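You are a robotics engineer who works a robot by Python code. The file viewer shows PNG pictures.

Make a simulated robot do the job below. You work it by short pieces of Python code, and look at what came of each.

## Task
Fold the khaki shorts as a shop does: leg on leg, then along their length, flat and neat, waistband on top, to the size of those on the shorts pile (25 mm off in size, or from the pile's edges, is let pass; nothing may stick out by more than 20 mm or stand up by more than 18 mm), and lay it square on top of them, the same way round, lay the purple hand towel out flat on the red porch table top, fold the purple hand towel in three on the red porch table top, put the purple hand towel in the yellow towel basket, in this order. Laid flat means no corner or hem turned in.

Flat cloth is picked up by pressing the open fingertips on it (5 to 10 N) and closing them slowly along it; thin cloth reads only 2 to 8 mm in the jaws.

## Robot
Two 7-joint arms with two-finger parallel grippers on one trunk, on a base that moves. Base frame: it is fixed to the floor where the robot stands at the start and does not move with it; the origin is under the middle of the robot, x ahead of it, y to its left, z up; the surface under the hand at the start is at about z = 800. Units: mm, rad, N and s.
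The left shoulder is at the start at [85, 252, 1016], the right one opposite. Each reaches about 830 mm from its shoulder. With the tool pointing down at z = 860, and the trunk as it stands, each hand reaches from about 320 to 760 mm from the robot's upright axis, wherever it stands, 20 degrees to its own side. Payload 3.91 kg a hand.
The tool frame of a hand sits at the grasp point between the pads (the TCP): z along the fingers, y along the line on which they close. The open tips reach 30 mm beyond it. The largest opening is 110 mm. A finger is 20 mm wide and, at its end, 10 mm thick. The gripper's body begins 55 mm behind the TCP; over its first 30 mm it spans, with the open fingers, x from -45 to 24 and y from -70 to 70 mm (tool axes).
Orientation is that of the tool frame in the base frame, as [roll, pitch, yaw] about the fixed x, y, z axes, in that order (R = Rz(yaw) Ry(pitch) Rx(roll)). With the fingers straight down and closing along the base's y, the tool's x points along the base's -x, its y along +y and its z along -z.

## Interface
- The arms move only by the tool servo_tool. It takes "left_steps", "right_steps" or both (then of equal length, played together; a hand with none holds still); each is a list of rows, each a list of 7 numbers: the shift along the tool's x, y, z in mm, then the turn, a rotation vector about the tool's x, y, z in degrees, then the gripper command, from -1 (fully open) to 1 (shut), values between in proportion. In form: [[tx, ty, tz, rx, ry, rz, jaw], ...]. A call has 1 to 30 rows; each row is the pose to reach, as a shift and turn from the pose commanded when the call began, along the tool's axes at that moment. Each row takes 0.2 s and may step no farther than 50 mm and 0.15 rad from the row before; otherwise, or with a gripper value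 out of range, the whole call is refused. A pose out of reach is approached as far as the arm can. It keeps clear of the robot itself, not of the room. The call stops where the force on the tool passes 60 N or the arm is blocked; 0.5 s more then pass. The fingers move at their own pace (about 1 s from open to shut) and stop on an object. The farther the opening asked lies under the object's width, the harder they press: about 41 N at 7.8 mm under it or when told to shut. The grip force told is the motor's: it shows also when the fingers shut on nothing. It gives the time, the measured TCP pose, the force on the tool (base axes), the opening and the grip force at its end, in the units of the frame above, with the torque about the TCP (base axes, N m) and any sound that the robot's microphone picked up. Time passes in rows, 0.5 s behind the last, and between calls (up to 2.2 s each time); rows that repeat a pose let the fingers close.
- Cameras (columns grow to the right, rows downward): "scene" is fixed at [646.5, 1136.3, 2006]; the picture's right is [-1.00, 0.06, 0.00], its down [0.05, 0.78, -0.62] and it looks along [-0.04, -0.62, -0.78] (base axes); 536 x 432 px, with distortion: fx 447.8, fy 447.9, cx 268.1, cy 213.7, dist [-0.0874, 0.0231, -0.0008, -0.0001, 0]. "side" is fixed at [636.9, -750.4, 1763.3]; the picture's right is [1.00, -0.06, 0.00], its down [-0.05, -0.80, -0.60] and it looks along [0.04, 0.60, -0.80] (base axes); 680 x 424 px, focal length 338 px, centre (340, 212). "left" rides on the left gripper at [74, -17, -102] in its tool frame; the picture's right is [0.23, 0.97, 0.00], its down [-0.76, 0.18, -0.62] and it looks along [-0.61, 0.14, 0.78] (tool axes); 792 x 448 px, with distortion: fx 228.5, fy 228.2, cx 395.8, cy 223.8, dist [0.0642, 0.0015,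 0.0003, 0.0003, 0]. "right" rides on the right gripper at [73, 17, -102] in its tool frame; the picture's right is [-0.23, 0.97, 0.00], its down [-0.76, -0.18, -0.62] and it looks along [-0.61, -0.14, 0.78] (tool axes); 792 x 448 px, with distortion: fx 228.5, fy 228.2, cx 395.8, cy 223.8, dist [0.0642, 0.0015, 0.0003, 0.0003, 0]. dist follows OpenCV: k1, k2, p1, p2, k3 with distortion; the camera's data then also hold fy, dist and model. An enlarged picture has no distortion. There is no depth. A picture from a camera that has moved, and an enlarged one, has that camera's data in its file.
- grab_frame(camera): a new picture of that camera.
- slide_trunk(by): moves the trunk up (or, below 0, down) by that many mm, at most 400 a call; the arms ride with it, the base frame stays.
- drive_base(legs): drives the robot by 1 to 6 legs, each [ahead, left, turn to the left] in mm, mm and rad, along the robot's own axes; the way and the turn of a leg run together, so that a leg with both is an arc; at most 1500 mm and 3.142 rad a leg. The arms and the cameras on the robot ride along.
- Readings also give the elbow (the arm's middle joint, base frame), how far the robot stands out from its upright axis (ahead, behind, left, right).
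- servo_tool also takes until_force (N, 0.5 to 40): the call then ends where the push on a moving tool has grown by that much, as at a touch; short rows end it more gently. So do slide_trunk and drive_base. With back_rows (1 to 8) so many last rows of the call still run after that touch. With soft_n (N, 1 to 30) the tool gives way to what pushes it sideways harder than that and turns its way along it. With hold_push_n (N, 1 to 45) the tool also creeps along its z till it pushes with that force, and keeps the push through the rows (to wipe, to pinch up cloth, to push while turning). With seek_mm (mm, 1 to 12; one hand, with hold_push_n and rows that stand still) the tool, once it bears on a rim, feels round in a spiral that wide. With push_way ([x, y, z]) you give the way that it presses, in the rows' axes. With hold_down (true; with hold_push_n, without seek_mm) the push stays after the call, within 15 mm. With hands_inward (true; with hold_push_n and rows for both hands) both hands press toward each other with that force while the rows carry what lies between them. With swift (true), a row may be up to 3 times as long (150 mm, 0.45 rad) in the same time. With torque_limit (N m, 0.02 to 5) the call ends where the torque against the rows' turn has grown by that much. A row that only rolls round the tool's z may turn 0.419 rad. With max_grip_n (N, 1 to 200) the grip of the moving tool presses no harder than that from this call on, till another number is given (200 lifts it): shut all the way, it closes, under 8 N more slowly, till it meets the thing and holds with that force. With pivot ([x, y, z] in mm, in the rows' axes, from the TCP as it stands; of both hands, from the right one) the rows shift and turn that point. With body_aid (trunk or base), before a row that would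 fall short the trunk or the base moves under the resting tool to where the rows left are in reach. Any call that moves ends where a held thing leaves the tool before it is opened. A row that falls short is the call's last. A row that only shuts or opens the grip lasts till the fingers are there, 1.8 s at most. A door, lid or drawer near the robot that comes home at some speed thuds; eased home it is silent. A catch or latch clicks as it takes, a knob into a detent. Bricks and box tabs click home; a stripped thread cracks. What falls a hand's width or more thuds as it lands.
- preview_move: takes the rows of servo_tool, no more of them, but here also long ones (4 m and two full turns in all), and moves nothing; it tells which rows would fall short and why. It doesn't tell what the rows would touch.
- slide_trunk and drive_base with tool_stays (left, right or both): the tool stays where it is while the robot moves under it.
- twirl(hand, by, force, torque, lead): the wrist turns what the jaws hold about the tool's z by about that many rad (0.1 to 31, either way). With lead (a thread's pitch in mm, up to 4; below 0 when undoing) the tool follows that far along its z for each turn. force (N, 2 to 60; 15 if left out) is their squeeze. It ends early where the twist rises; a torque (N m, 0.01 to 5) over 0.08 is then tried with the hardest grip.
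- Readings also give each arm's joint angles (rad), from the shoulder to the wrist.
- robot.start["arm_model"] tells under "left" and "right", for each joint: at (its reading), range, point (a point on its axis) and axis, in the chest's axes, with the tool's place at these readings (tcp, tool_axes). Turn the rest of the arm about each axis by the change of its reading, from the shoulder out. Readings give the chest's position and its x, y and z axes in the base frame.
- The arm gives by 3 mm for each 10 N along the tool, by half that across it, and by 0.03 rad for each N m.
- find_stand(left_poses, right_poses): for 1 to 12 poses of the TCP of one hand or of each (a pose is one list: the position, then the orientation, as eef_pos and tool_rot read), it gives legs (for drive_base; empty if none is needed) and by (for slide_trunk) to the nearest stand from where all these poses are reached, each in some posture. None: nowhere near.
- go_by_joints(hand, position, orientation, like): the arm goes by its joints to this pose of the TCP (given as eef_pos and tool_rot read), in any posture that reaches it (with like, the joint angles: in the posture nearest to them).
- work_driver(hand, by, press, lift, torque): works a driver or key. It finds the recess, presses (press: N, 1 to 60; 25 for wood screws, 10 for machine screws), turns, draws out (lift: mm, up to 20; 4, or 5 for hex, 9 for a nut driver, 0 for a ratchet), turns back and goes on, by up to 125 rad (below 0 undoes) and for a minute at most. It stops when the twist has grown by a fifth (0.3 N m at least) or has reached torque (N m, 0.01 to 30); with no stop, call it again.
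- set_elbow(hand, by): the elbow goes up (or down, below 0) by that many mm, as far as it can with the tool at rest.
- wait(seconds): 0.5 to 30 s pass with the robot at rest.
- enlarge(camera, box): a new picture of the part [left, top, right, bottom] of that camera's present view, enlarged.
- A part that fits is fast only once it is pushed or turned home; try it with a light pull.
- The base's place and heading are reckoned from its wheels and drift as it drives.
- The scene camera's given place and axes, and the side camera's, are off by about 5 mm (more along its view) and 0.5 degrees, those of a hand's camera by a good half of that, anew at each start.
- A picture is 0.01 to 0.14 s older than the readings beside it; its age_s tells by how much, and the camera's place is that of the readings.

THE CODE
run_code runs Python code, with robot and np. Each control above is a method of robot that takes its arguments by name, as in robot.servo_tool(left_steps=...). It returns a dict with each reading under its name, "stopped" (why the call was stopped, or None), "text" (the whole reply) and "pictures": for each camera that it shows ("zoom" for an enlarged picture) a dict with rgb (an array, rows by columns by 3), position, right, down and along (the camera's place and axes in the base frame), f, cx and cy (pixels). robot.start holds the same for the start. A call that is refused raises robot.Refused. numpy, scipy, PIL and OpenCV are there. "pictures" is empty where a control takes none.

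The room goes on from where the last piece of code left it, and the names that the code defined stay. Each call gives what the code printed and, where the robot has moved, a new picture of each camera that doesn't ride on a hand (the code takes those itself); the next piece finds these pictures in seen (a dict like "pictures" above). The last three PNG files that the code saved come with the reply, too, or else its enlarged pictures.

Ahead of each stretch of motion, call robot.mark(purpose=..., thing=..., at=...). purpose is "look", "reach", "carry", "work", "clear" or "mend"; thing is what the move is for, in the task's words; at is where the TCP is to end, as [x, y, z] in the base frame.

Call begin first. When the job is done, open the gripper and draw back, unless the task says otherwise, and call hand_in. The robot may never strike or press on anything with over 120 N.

Request:
begin()

```text
The code runs in /workdir/runs/start0.
time_s: 0.0
left_eef_pos: [350.0, 100.9, 1073.0]
left_tool_rot: [-3.14, 0.005, 3.136]
left_force: [0.0, 0.0, 0.0]
left_ft_torque: [0.0, 0.0, 0.0]
left_gripper_width: 110.0
left_finger_force: 0.0
left_joint angles: [2.705, 0.534, -1.316, 2.021, 2.218, -1.803, 1.62]
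left_elbow: [341.1, 397.0, 1174.0]
right_eef_pos: [366.0, -225.7, 1138.4]
right_tool_rot: [-3.134, 0.002, 3.14]
right_force: [0.0, 0.0, 0.0]
right_ft_torque: [0.0, 0.0, 0.0]
right_gripper_width: 110.0
right_finger_force: 0.0
right_joint angles: [2.896, 0.831, -1.417, 1.902, -0.834, 2.007, -1.859]
right_elbow: [266.9, -477.9, 1182.1]
trunk travel left (down, up): [-276.0, 238.0]
robot x, y, heading: [2.5, 0.4, 0.004]
stands out: [420.0, 320.0, 470.0, 550.0]
chest position: [68.3, 0.1, 1027.5]
chest axes: [[0.8206, 0.0, -0.5715], [0.0, 1.0, 0.0], [0.5715, 0.0, 0.8206]]
at 0 s; pictures: scene, side
```

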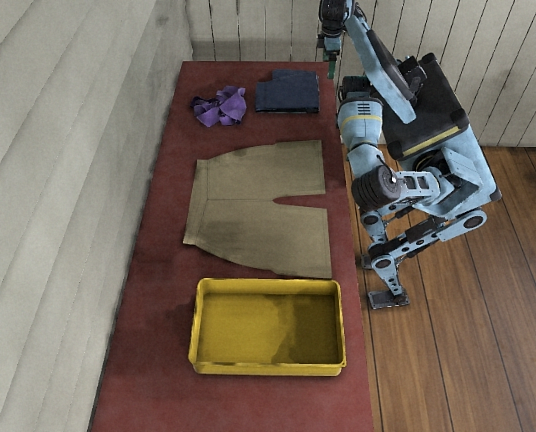

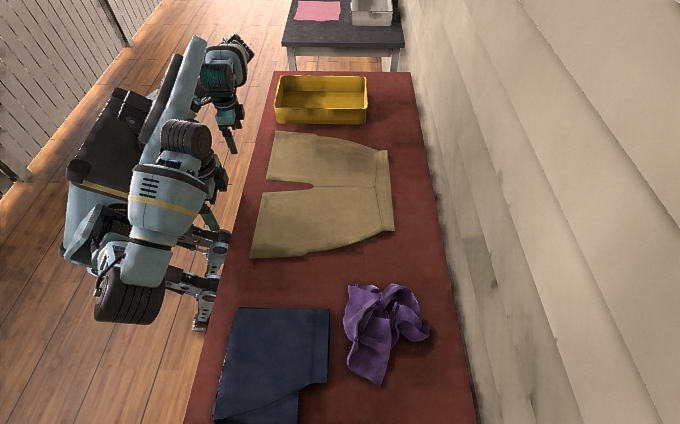

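```python
import cv2, json
from PIL import Image
print(robot.start.keys())
for k,v in robot.start.items():
    if k not in('pictures','text'): print(k,v)
P=robot.start['pictures']
for k,v in P.items():
    print(k,{a:(b if a!='rgb' else b.shape) for a,b in v.items()})
z=robot.enlarge(camera='side',box=[190,260,450,424])
print(z['text'])
Image.fromarray(z['pictures']['zoom']['rgb']).save('a.png')
print({a:(b if a!='rgb' else b.shape) for a,b in z['pictures']['zoom'].items()})
z2=robot.enlarge(camera='scene',box=[170,50,350,150])
Image.fromarray(z2['pictures']['zoom']['rgb']).save('b.png')
z3=robot.enlarge(camera='side',box=[220,110,440,270])
Image.fromarray(z3['pictures']['zoom']['rgb']).save('c.png')
```

```text
dict_keys(['stopped', 'text', 'time_s', 'left_eef_pos', 'left_tool_rot', 'left_force', 'left_ft_torque', 'left_gripper_width', 'left_finger_force', 'left_joint angles', 'left_elbow', 'right_eef_pos', 'right_tool_rot', 'right_force', 'right_ft_torque', 'right_gripper_width', 'right_finger_force', 'right_joint angles', 'right_elbow', 'trunk travel left (down, up)', 'robot x, y, heading', 'stands out', 'chest position', 'chest axes', 'pictures', 'arm_model'])
stopped None
time_s 0.0
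left_eef_pos [350.0, 100.9, 1073.0]
left_tool_rot [-3.14, 0.005, 3.136]
left_force [0.0, 0.0, 0.0]
left_ft_torque [0.0, 0.0, 0.0]
left_gripper_width 110.0
left_finger_force 0.0
left_joint angles [2.705, 0.534, -1.316, 2.021, 2.218, -1.803, 1.62]
left_elbow [341.1, 397.0, 1174.0]
right_eef_pos [366.0, -225.7, 1138.4]
right_tool_rot [-3.134, 0.002, 3.14]
right_force [0.0, 0.0, 0.0]
right_ft_torque [0.0, 0.0, 0.0]
right_gripper_width 110.0
right_finger_force 0.0
right_joint angles [2.896, 0.831, -1.417, 1.902, -0.834, 2.007, -1.859]
right_elbow [266.9, -477.9, 1182.1]
trunk travel left (down, up) [-276.0, 238.0]
robot x, y, heading [2.5, 0.4, 0.004]
stands out [420.0, 320.0, 470.0, 550.0]
chest position [68.3, 0.1, 1027.5]
chest axes [[0.8206, 0.0, -0.5715], [0.0, 1.0, 0.0], [0.5715, 0.0, 0.8206]]
arm_model {'left': {'at': [2.70491, 0.53494, -1.31563, 2.02039, 2.21884, -1.80293, 1.61914], 'range': [[-1.15192, 2.96706], [-0.40143, 2.56563], [-2.56563, 2.56563], [0.03491, 2.51327], [-2.86234, 2.86234], [-2.00713, 2.00713], [-3.00197, 3.00197]], 'point': [[20.0, 182.0, 0.0], [20.0, 252.0, 0.0], [56.3, 302.9, 77.8], [140.5, 396.7, 276.1], [132.7, 304.1, 320.1], [95.9, 101.2, 353.5], [127.6, 101.1, 308.5]], 'axis': [[0.0, -1.0, 0.0], [-0.9062, 0.0, 0.4229], [-0.3639, -0.5098, -0.7796], [0.9312, -0.2172, -0.2926], [0.1763, 0.9713, -0.1599], [-0.8164, 0.0535, -0.575], [-0.5757, 0.0022, 0.8177]], 'slides': [False, False, False, False, False, False, False], 'tcp': [205.3, 100.8, 198.1], 'tool_axes': [[-0.8176, 0.0052, -0.5757], [0.0055, 1.0, 0.0012], [0.5757, -0.0022, -0.8177]]}, 'right': {'at': [2.89568, 0.83008, -1.41721, 1.90311, -0.83392, 2.00748, -1.8586], 'range': [[-1.15192, 2.96706], [-0.40143, 2.56563], [-2.56563, 2.56563], [0.03491, 2.51327], [-2.86234, 2.86234], [-2.00713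, 2.00713], [-3.00197, 3.00197]], 'point': [[20.0, -182.0, 0.0], [20.0, -252.0, 0.0], [36.4, -325.7, 65.3], [75.5, -477.6, 240.1], [77.9, -406.4, 314.2], [72.5, -224.4, 416.7], [104.0, -224.8, 371.6]], 'axis': [[0.0, -1.0, 0.0], [0.9699, 0.0, -0.2434], [0.1643, -0.738, 0.6545], [-0.986, -0.1032, 0.1311], [-0.026, 0.8711, 0.4904], [-0.7846, 0.2862, -0.5499], [0.5723, -0.0068, -0.82]], 'slides': [False, False, False, False, False, False, False], 'tcp': [181.2, -225.7, 260.8], 'tool_axes': [[-0.82, 0.0025, -0.5723], [0.006, 1.0, -0.0041], [0.5723, -0.0068, -0.82]]}}
scene {'position': array([ 646.5, 1136.3, 2006. ]), 'right': array([-0.9983,  0.0579,  0.    ]), 'down': array([ 0.0453,  0.7802, -0.6239]), 'along': array([-0.0361, -0.6229, -0.7815]), 'f': 447.8, 'cx': 268.1, 'cy': 213.7, 'fy': 447.9, 'dist': array([-0.0874,  0.0231, -0.0008, -0.0001,  0.    ]), 'model': 'radial', 'age_s': 0.04, 'rgb': (432, 536, 3)}
right {'position': array([ 292.8, -208.4, 1241. ]), 'right': array([ 0.2317,  0.9727, -0.0073]), 'down': array([ 0.7605, -0.1764,  0.6249]), 'along': array([ 0.6066, -0.1503, -0.7807]), 'f': 228.5, 'cx': 395.8, 'cy': 223.8, 'fy': 228.2, 'dist': array([0.0642, 0.0015, 0.0003, 0.0003, 0.    ]), 'model': 'radial', 'age_s': 0.038, 'rgb': (448, 792, 3)}
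left {'position': array([ 276. ,   83.5, 1174.8]), 'right': array([-0.2202,  0.9754, -0.0039]), 'down': array([0.7597, 0.1741, 0.6264]), 'along': array([ 0.6117,  0.135 , -0.7794]), 'f': 228.5, 'cx': 395.8, 'cy': 223.8, 'fy': 228.2, 'dist': array([0.0642, 0.0015, 0.0003, 0.0003, 0.    ]), 'model': 'radial', 'age_s': 0.048, 'rgb': (448, 792, 3)}
side {'position': array([ 636.9, -750.4, 1763.3]), 'right': array([ 0.9981, -0.0615,  0.    ]), 'down': array([-0.0491, -0.7956, -0.6038]), 'along': array([ 0.0372,  0.6026, -0.7971]), 'f': 337.7, 'cx': 340.0, 'cy': 212.0, 'age_s': 0.042, 'rgb': (424, 680, 3)}
2.59 times; it has an f, cx and cy of its own
{'position': array([ 636.9, -750.4, 1763.3]), 'right': array([ 0.9981, -0.0615,  0.    ]), 'down': array([-0.0491, -0.7956, -0.6038]), 'along': array([ 0.0372,  0.6026, -0.7971]), 'f': 873.0, 'cx': 391.7, 'cy': -124.1, 'age_s': 0.042, 'rgb': (424, 680, 3)}
at 0 s; pictures: a.png, b.png, c.png
```

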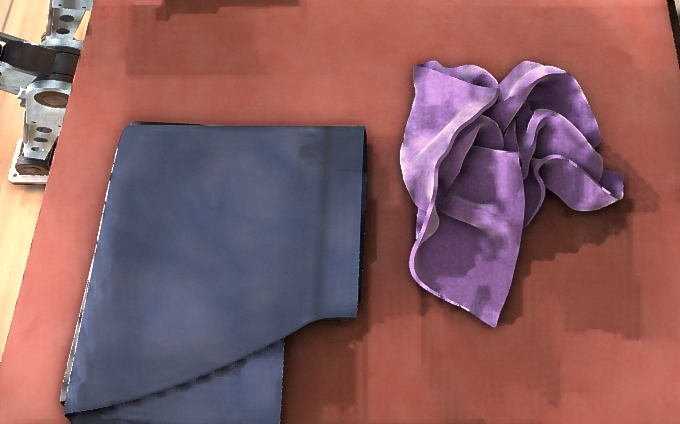

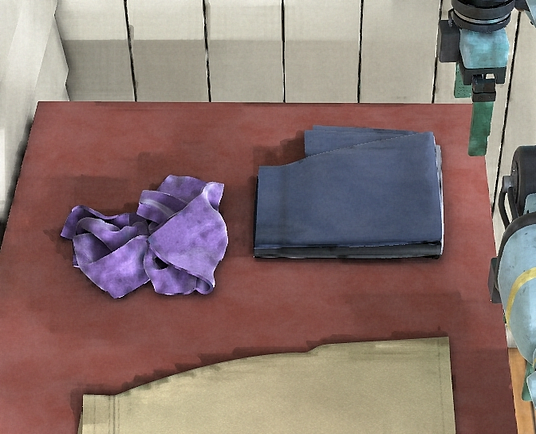

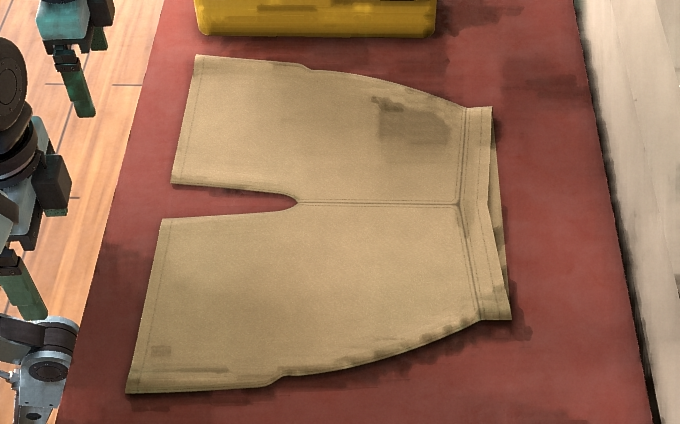

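```python
import cv2
from PIL import Image
from scipy.spatial.transform import Rotation as Rot
def proj(c,Pw):
    Pw=np.asarray(Pw,float); d=Pw-c['position']
    r,dn,al=[np.array(c[k],float) for k in('right','down','along')]
    z=d@al; x=d@r/z; y=d@dn/z
    if c.get('dist') is not None:
        k1,k2,p1,p2,k3=c['dist']; r2=x*x+y*y
        s=1+k1*r2+k2*r2*r2+k3*r2**3
        x,y=x*s+2*p1*x*y+p2*(r2+2*x*x), y*s+p1*(r2+2*y*y)+2*p2*x*y
    u=c['f']*x+c['cx']; v=c.get('fy',c['f'])*y+c['cy']
    u=np.where(z>0,u,-1e4)
    return np.stack([u,v],-1)
def ray(c,uv):
    x=(uv[0]-c['cx'])/c['f']; y=(uv[1]-c['cy'])/c.get('fy',c['f'])
    if c.get('dist') is not None:
        K=np.array([[c['f'],0,c['cx']],[0,c.get('fy',c['f']),c['cy']],[0,0,1]])
        x,y=cv2.undistortPointsIter(np.array([[uv]],float),K,np.array(c['dist'],float),None,None,(3,50,1e-8))[0,0]
    d=x*np.array(c['right'])+y*np.array(c['down'])+np.array(c['along'])
    return d/np.linalg.norm(d)
def unp(c,uv,z=800):
    d=ray(c,uv); t=(z-c['position'][2])/d[2]; return c['position']+t*d
def tri(*cu):
    A=np.zeros((3,3));b=np.zeros(3)
    for c,uv in cu:
        d=ray(c,uv);M=np.eye(3)-np.outer(d,d);A+=M;b+=M@c['position']
    p=np.linalg.solve(A,b)
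    return p,[round(float(np.linalg.norm(np.cross(p-c['position'],ray(c,uv)))),1) for c,uv in cu]
def ortho(c,xr,yr,z=800,s=1.5,grid=50,gain=1.0):
    # picture: up=+x, left=+y
    H=int((xr[1]-xr[0])*s);W=int((yr[1]-yr[0])*s)
    X=xr[1]-np.arange(H)/s; Y=yr[1]-np.arange(W)/s
    G=np.stack(np.broadcast_arrays(X[:,None],Y[None,:],z),-1).astype(float)
    uv=proj(c,G).astype(np.float32)
    im=cv2.remap(c['rgb'],uv[...,0],uv[...,1],cv2.INTER_CUBIC)
    if gain!=1: im=np.clip(im.astype(float)*gain,0,255).astype(np.uint8)
    if grid:
        o=im.copy()
        for x in range(int(np.ceil(xr[0]/grid))*grid,int(xr[1])+1,grid):
            r=int(round((xr[1]-x)*s));cv2.line(o,(0,r),(W,r),(255,255,255),1)
        for y in range(int(np.ceil(yr[0]/grid))*grid,int(yr[1])+1,grid):
            r=int(round((yr[1]-y)*s));cv2.line(o,(r,0),(r,H),(255,255,255),1)
        im=cv2.addWeighted(im,.75,o,.25,0)
        for x in range(int(np.ceil(xr[0]/grid))*grid,int(xr[1])+1,grid):
            r=int(round((xr[1]-x)*s));cv2.putText(im,str(x),(1,r-2),0,.4,(255,255,0),1)
        for y in range(int(np.ceil(yr[0]/grid))*grid,int(yr[1])+1,grid):
            r=int(round((yr[1]-y)*s));cv2.putText(im,str(y),(r+2,12),0,.4,(0,255,255),1)
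    return im
def save(im,n): Image.fromarray(im).save(n)
def zoom(cam,box): return robot.enlarge(camera=cam,box=[int(b) for b in box])['pictures']['zoom']
def frame(cam): return robot.grab_frame(camera=cam)['pictures'][cam]
P0=robot.start['pictures']
save(ortho(P0['side'],(250,1000),(-800,800),s=0.9),'a.png')
save(ortho(P0['scene'],(250,1000),(-800,800),s=0.9),'b.png')
save(np.vstack([P0['left']['rgb'],P0['right']['rgb']]),'c.png')
```

```text
at 0 s; pictures: a.png, b.png, c.png
```

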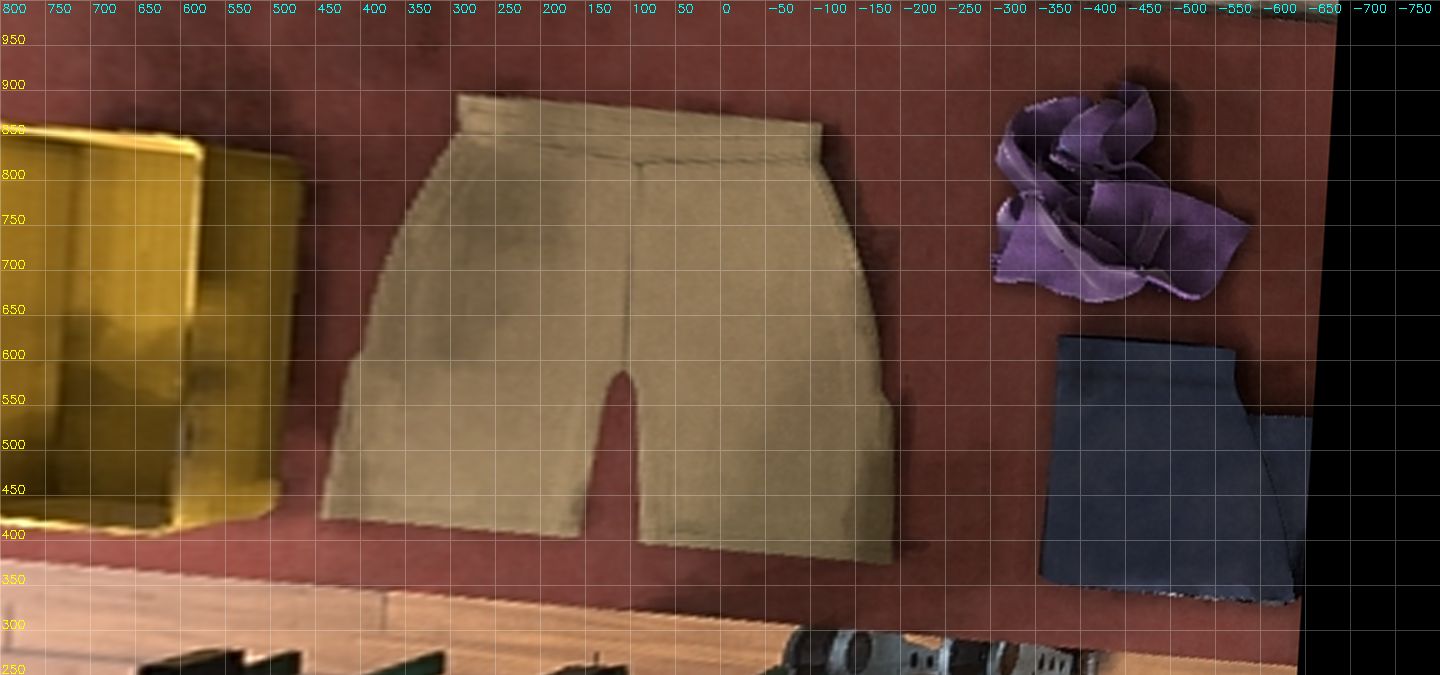

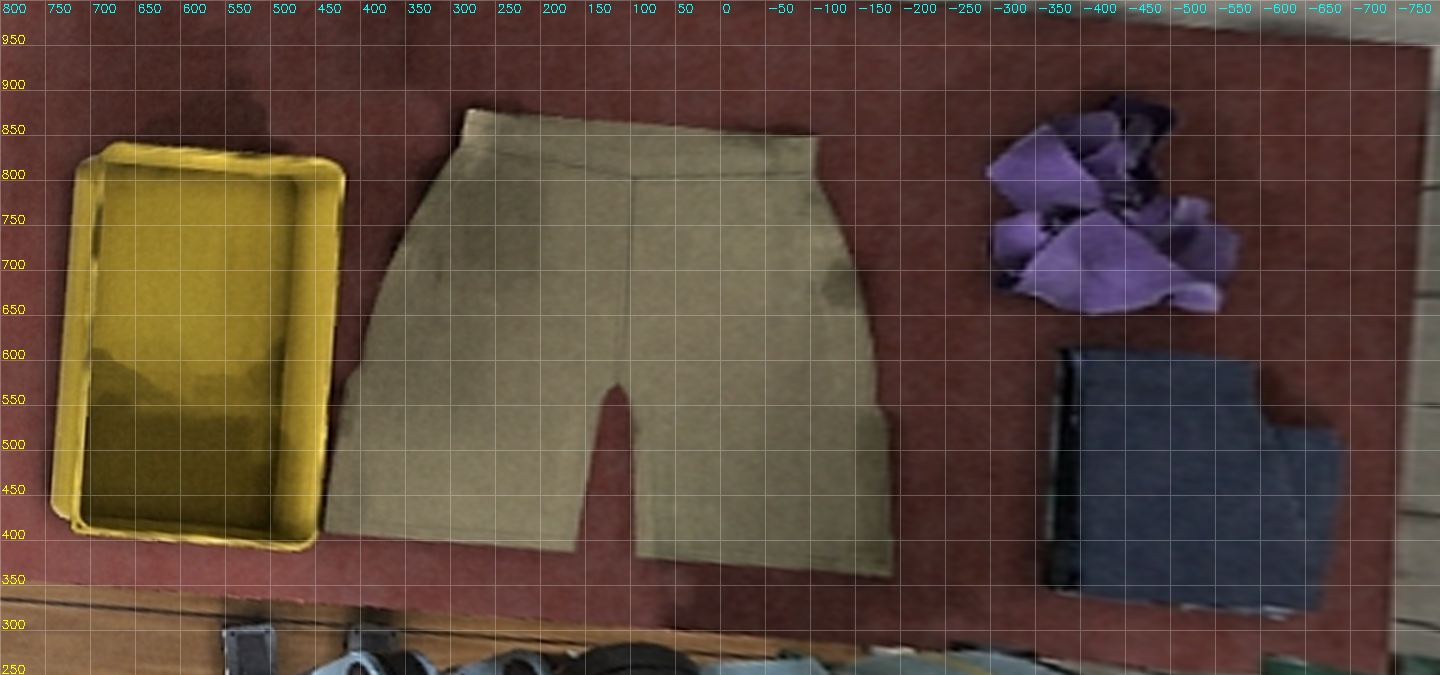

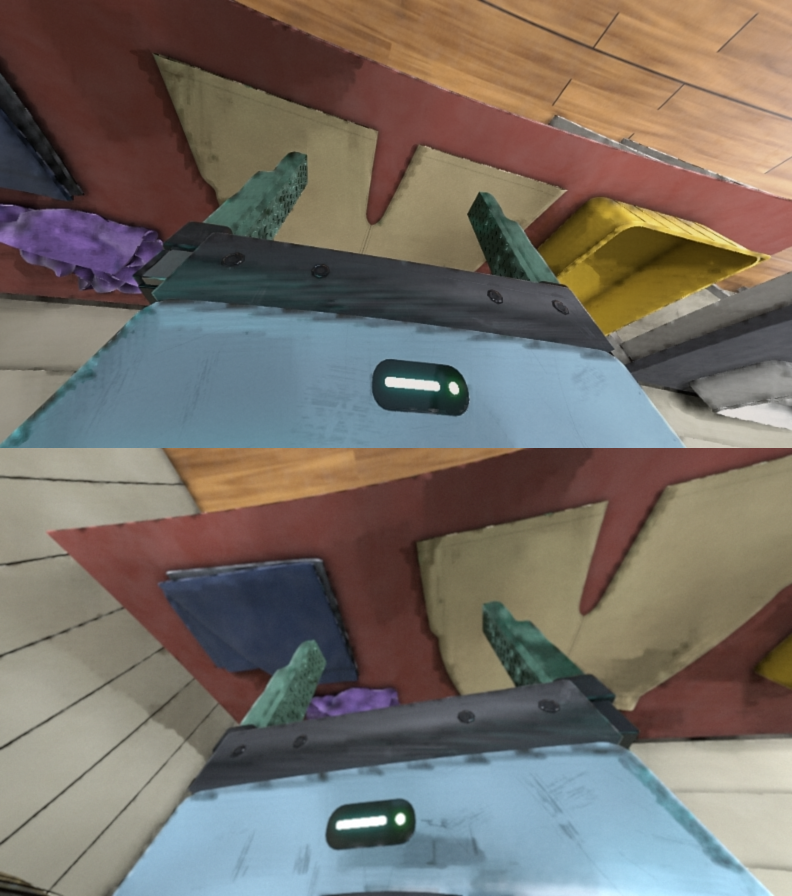

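```python
a=zoom('scene',[245,60,335,125]); b=zoom('side',[205,295,345,424])
save(np.hstack([cv2.resize(a['rgb'],None,fx=1.4,fy=1.4)[:600],cv2.resize(b['rgb'],None,fx=1.42,fy=1.42)[:600]]) if a['rgb'].shape[0]*1.4>=600 else a['rgb'],'a.png')
print(a['rgb'].shape,b['rgb'].shape)
r=zoom('right',[140,90,380,260])
save(r['rgb'],'b.png')
save(np.vstack([ortho(P0['left'],(250,750),(-800,800),s=0.9),ortho(P0['right'],(250,750),(-800,800),s=0.9)]),'c.png')
```

```text
(434, 536, 3) (424, 680, 3)
at 0 s; pictures: a.png, b.png, c.png
```

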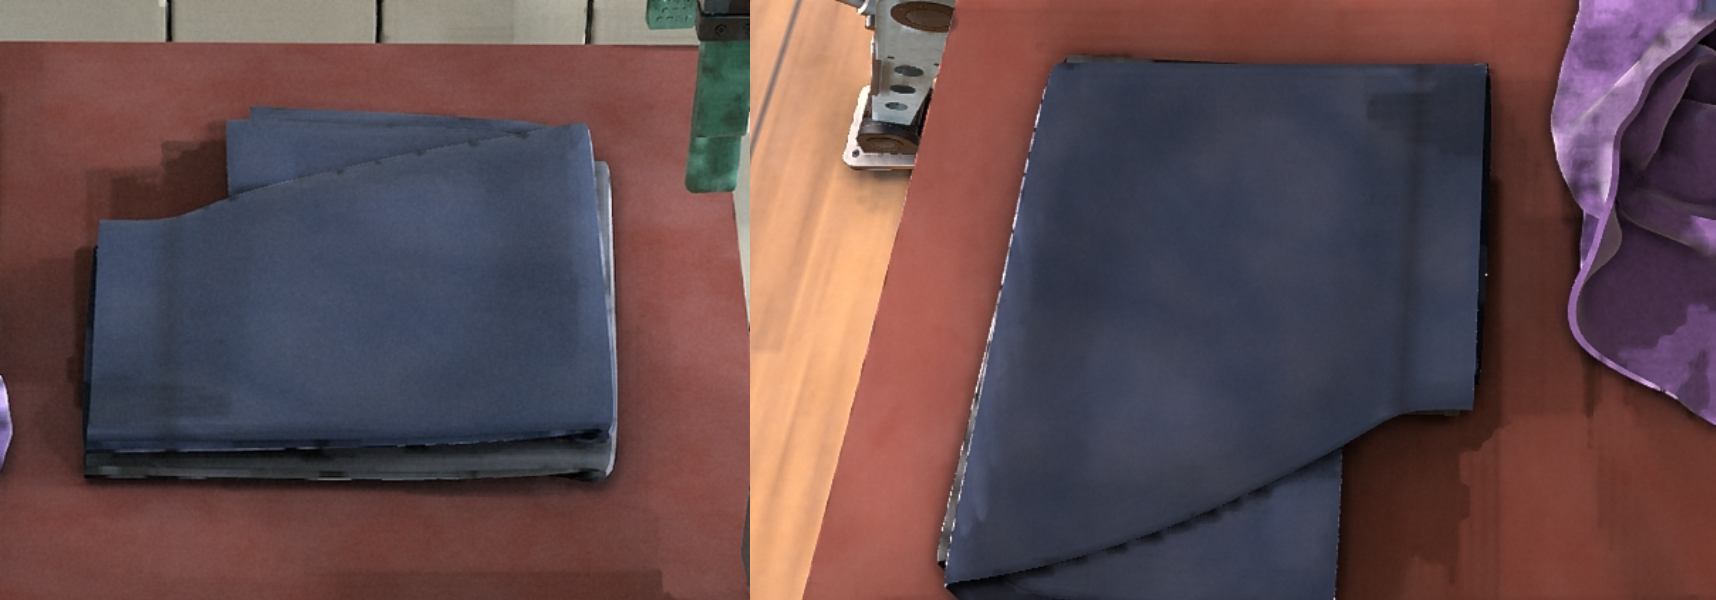

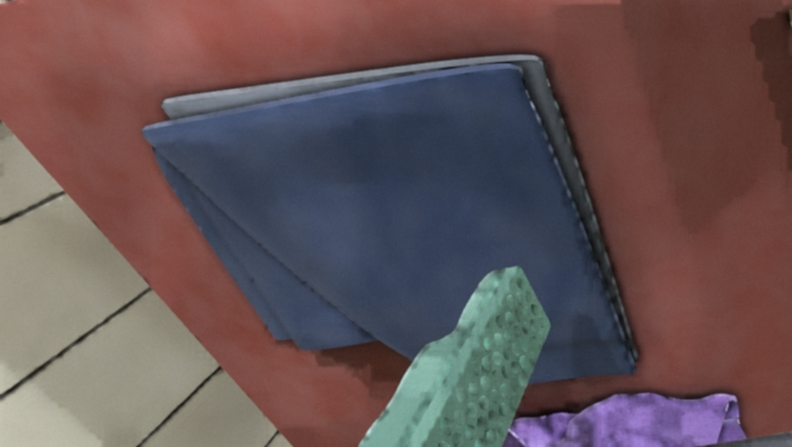

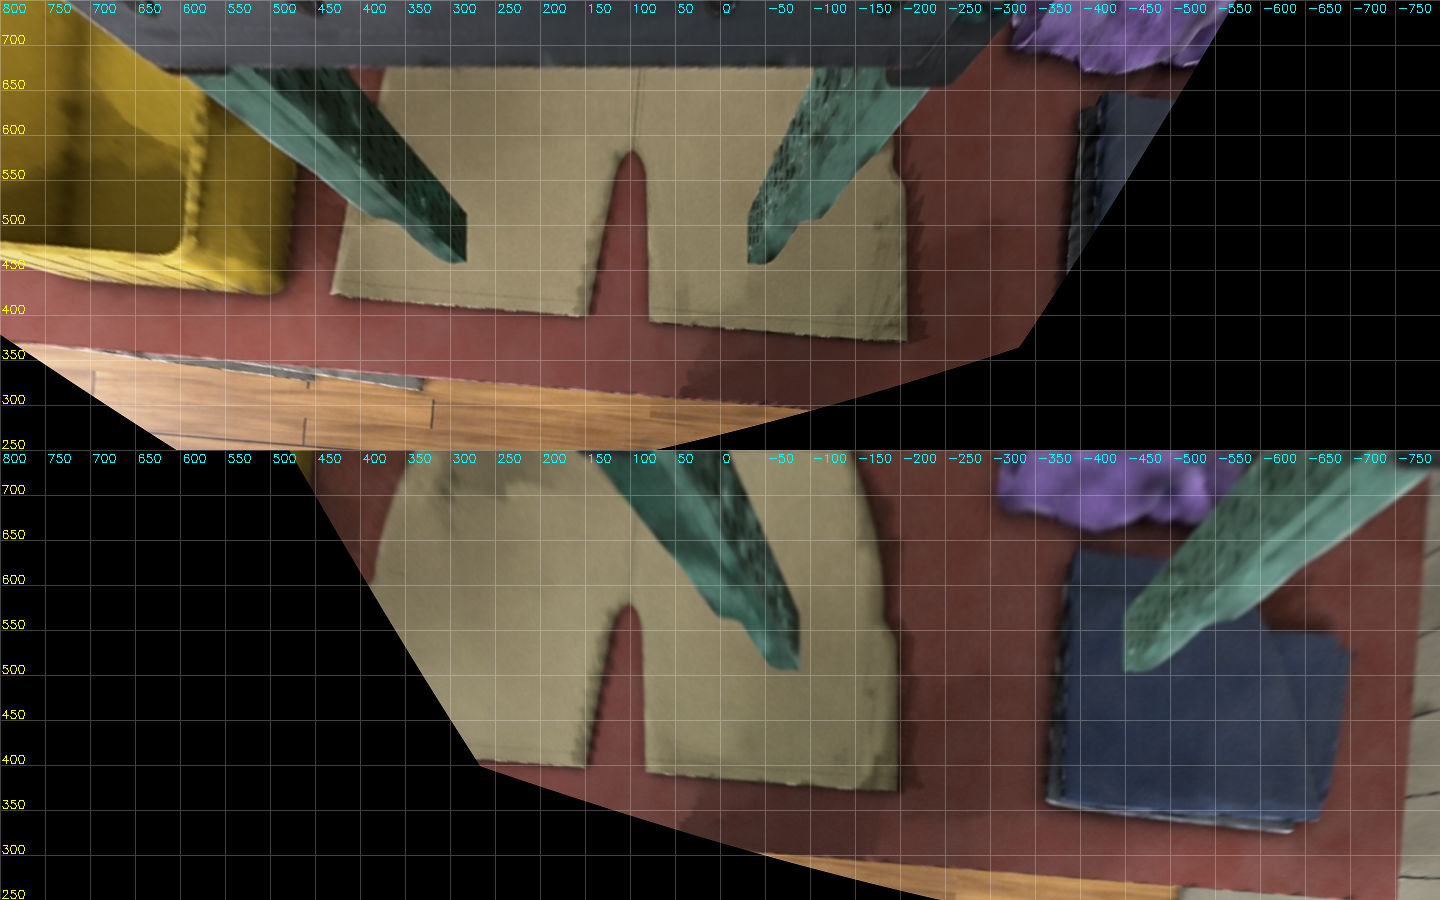

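```python
a=zoom('scene',[320,20,536,320]); b=zoom('side',[40,20,280,350])
save(np.hstack([cv2.resize(a['rgb'],(int(536*800/434),800)),cv2.resize(b['rgb'],(int(680*800/424),800))]),'a.png')
D=[np.pi,0,np.pi]
for lp,rp in [([[850,280,830]+D],[[430,400,830]+D]),
              ([[850,280,830]+D,[820,-100,830]+D],[[430,400,830]+D,[390,-170,830]+D]),
              ([[430,400,830]+D,[390,-170,830]+D],[[850,280,830]+D,[820,-100,830]+D])]:
    try:
        r=robot.find_stand(left_poses=lp,right_poses=rp); print(r['text'])
    except Exception as e: print(e)
```

```text
legs: [[225.0, 450.0, 0.0], [0.0, 0.0, -1.047]]
by: 200.0
legs: None
by: None
legs: None
by: None
at 0 s; pictures: scene, side
```

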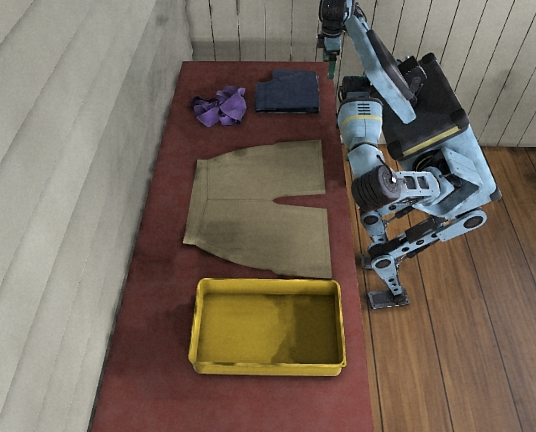

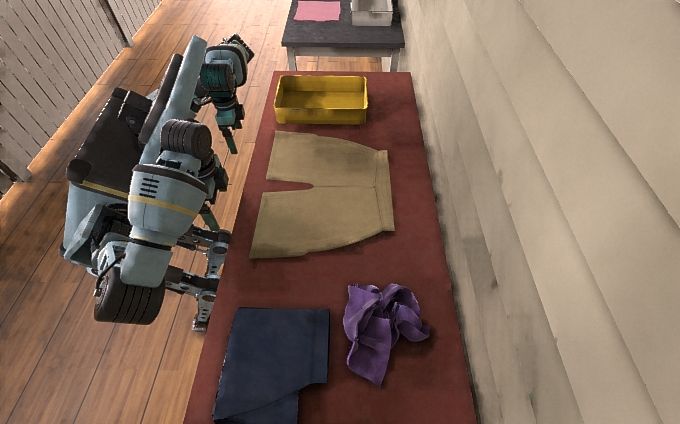

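View /workdir/runs/start0/a.png

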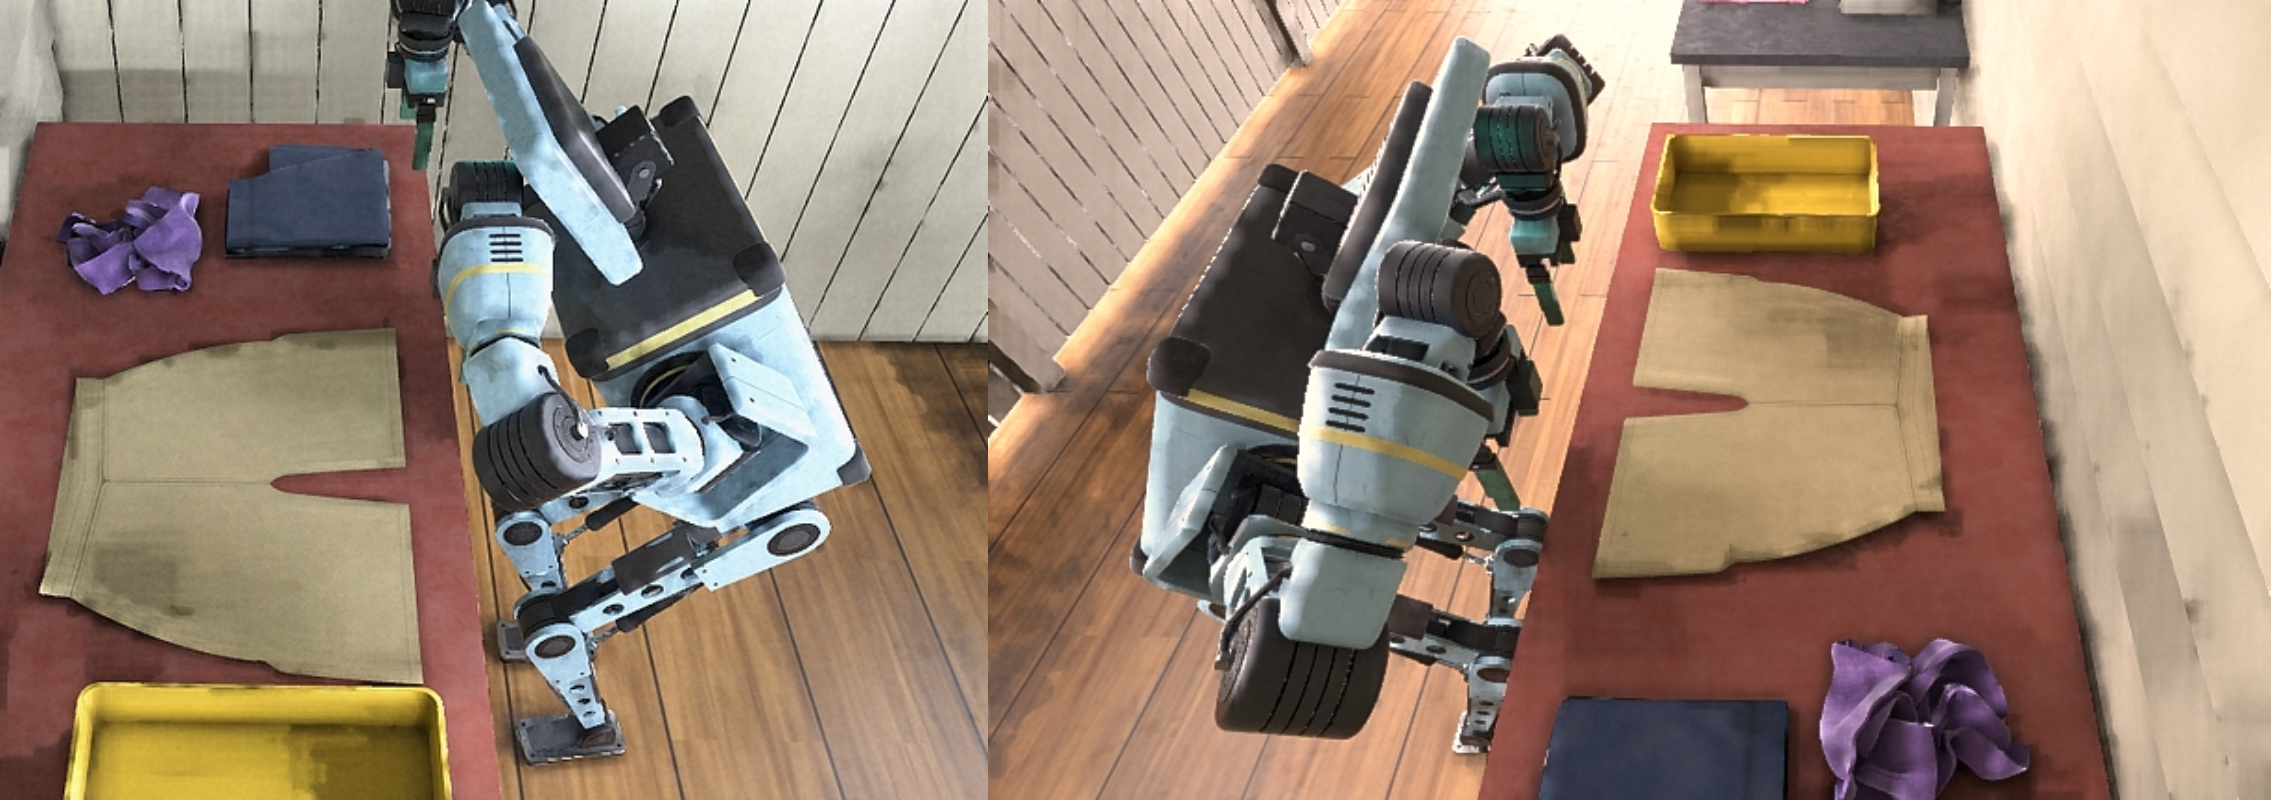

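```python
CORR={}
def fix(c,name):
    c=dict(c)
    if name in CORR:
        dp,dr=CORR[name]; R=Rot.from_rotvec(dr).as_matrix()
        c['position']=c['position']+dp
        for k in('right','down','along'): c[k]=R@c[k]
    return c
def hi(cam,xr,yr,z=800,s=1.5,grid=50,gain=1.0,tile=260,zs=None):
    base=fix(frame(cam),cam); Hh,Ww=base['rgb'].shape[:2]
    H=int((xr[1]-xr[0])*s);W=int((yr[1]-yr[0])*s)
    X=xr[1]-np.arange(H)/s; Y=yr[1]-np.arange(W)/s
    G=np.stack(np.broadcast_arrays(X[:,None],Y[None,:],z),-1).astype(float)
    uv=proj(base,G)
    u0,v0=np.clip(uv.reshape(-1,2).min(0)-3,0,[Ww-8,Hh-8]);u1,v1=np.clip(uv.reshape(-1,2).max(0)+3,8,[Ww,Hh])
    zc=fix(zoom(cam,[u0,v0,u1,v1]),cam)
    return ortho(zc,xr,yr,z,s,grid,gain)
for i,cam in enumerate(['side','scene']):
    save(hi(cam,(330,920),(-230,480),s=1.6,gain=1.1),f'o{i}.png')
save(np.vstack([hi('left',(330,680),(-230,480),s=1.6),hi('right',(330,680),(-230,480),s=1.6)]),'o2.png')
```

```text
at 0 s; pictures: o0.png, o1.png, o2.png
```

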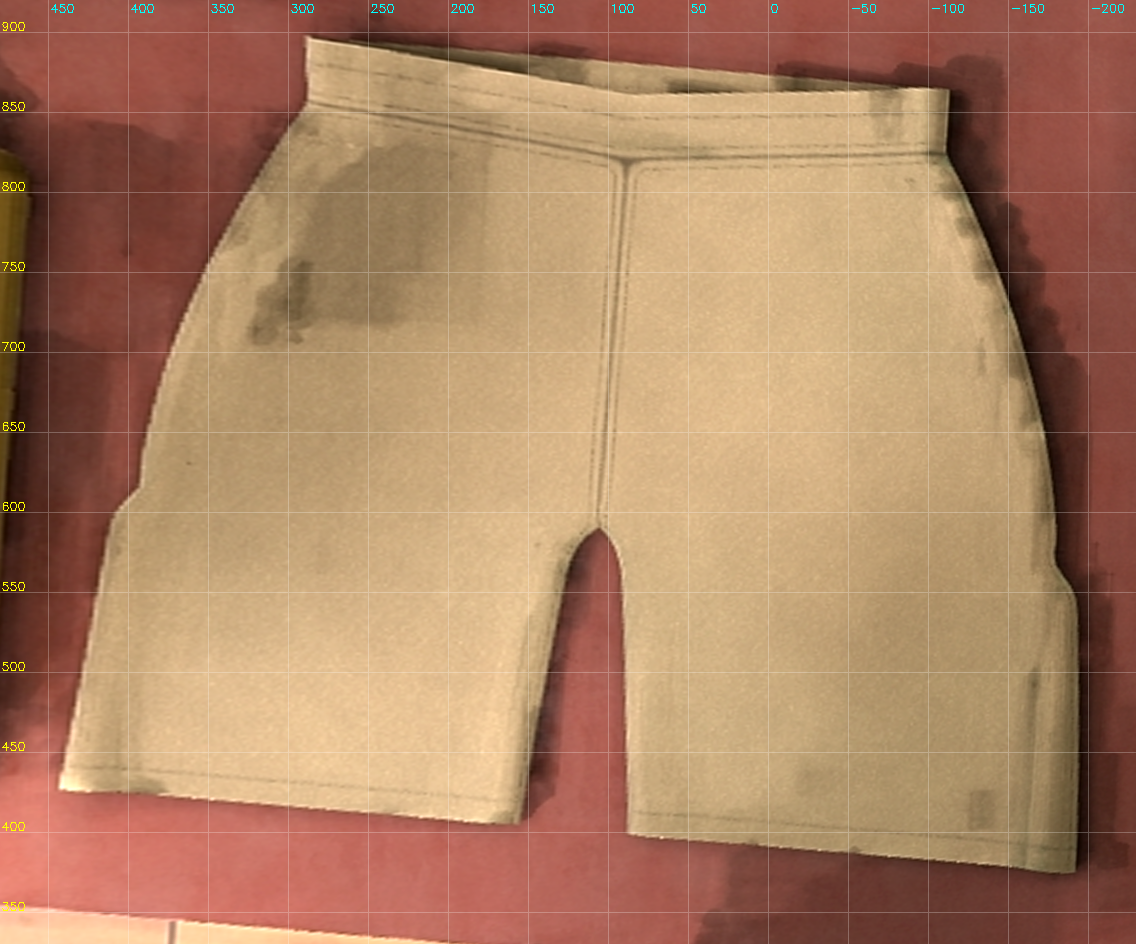

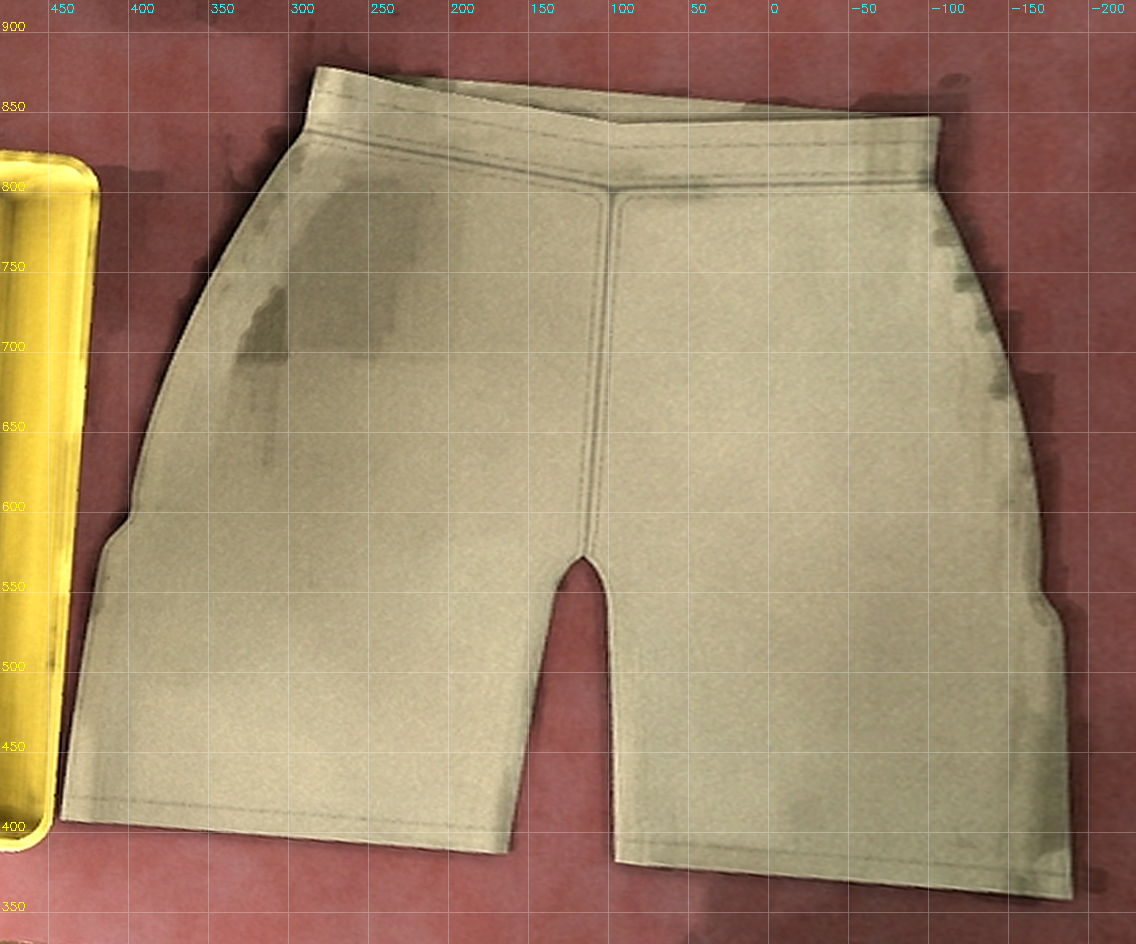

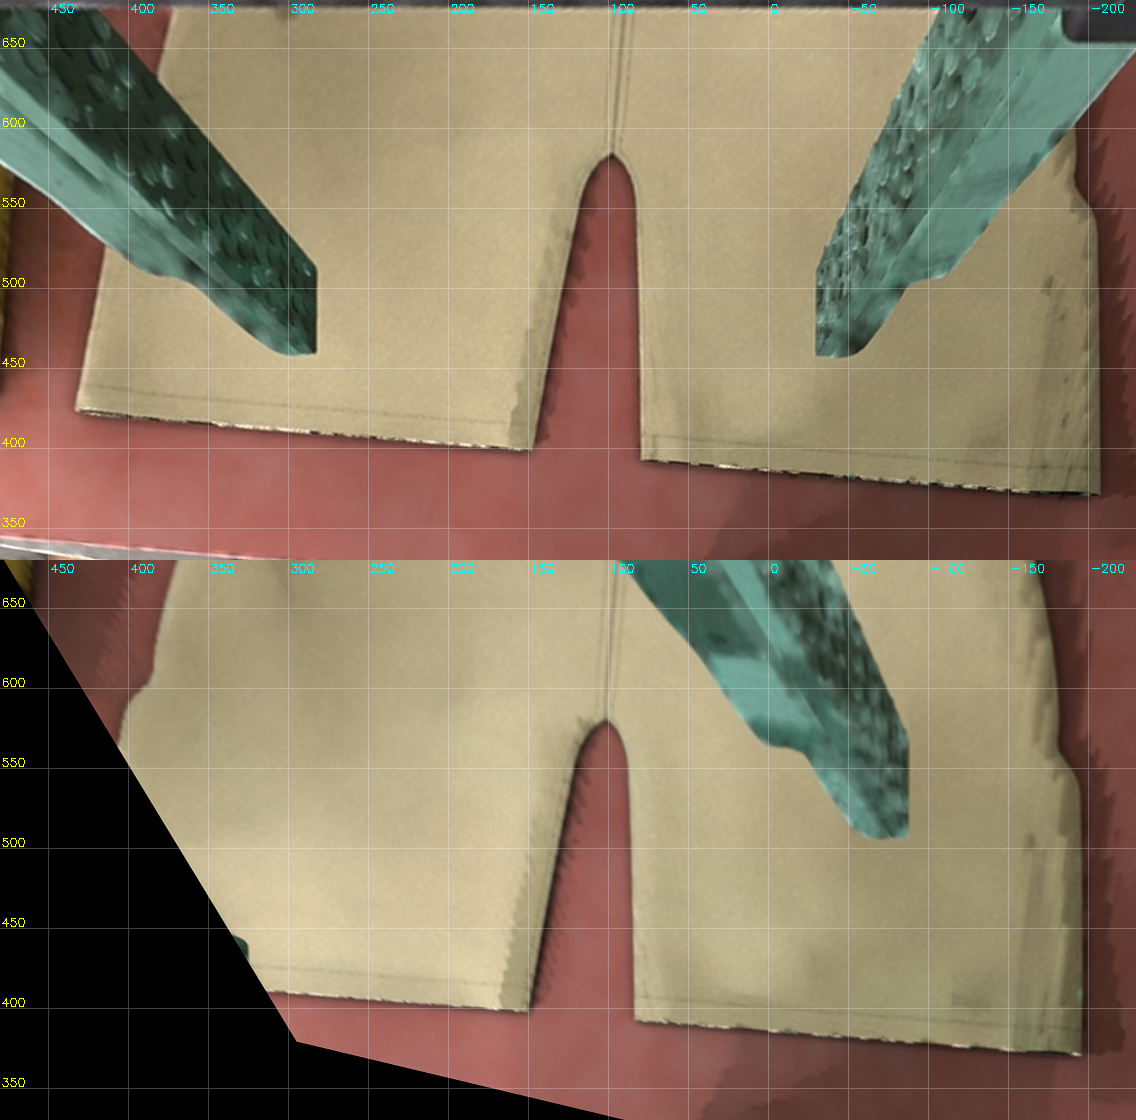

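```python
ims=[hi(cam,(230,680),(-790,-320),z=830,s=1.6,gain=1.2) for cam in ['side','scene','right']]
save(np.hstack(ims[:2]),'o0.png'); save(ims[2],'o1.png')
a=zoom('scene',[175,265,360,385]); b=zoom('side',[265,60,420,135])
save(np.hstack([cv2.resize(a['rgb'],(int(536*600/434),600)),cv2.resize(b['rgb'],(int(680*600/424),600))]),'o2.png')
ZB=(a,b)
```

```text
at 0 s; pictures: o0.png, o1.png, o2.png
```

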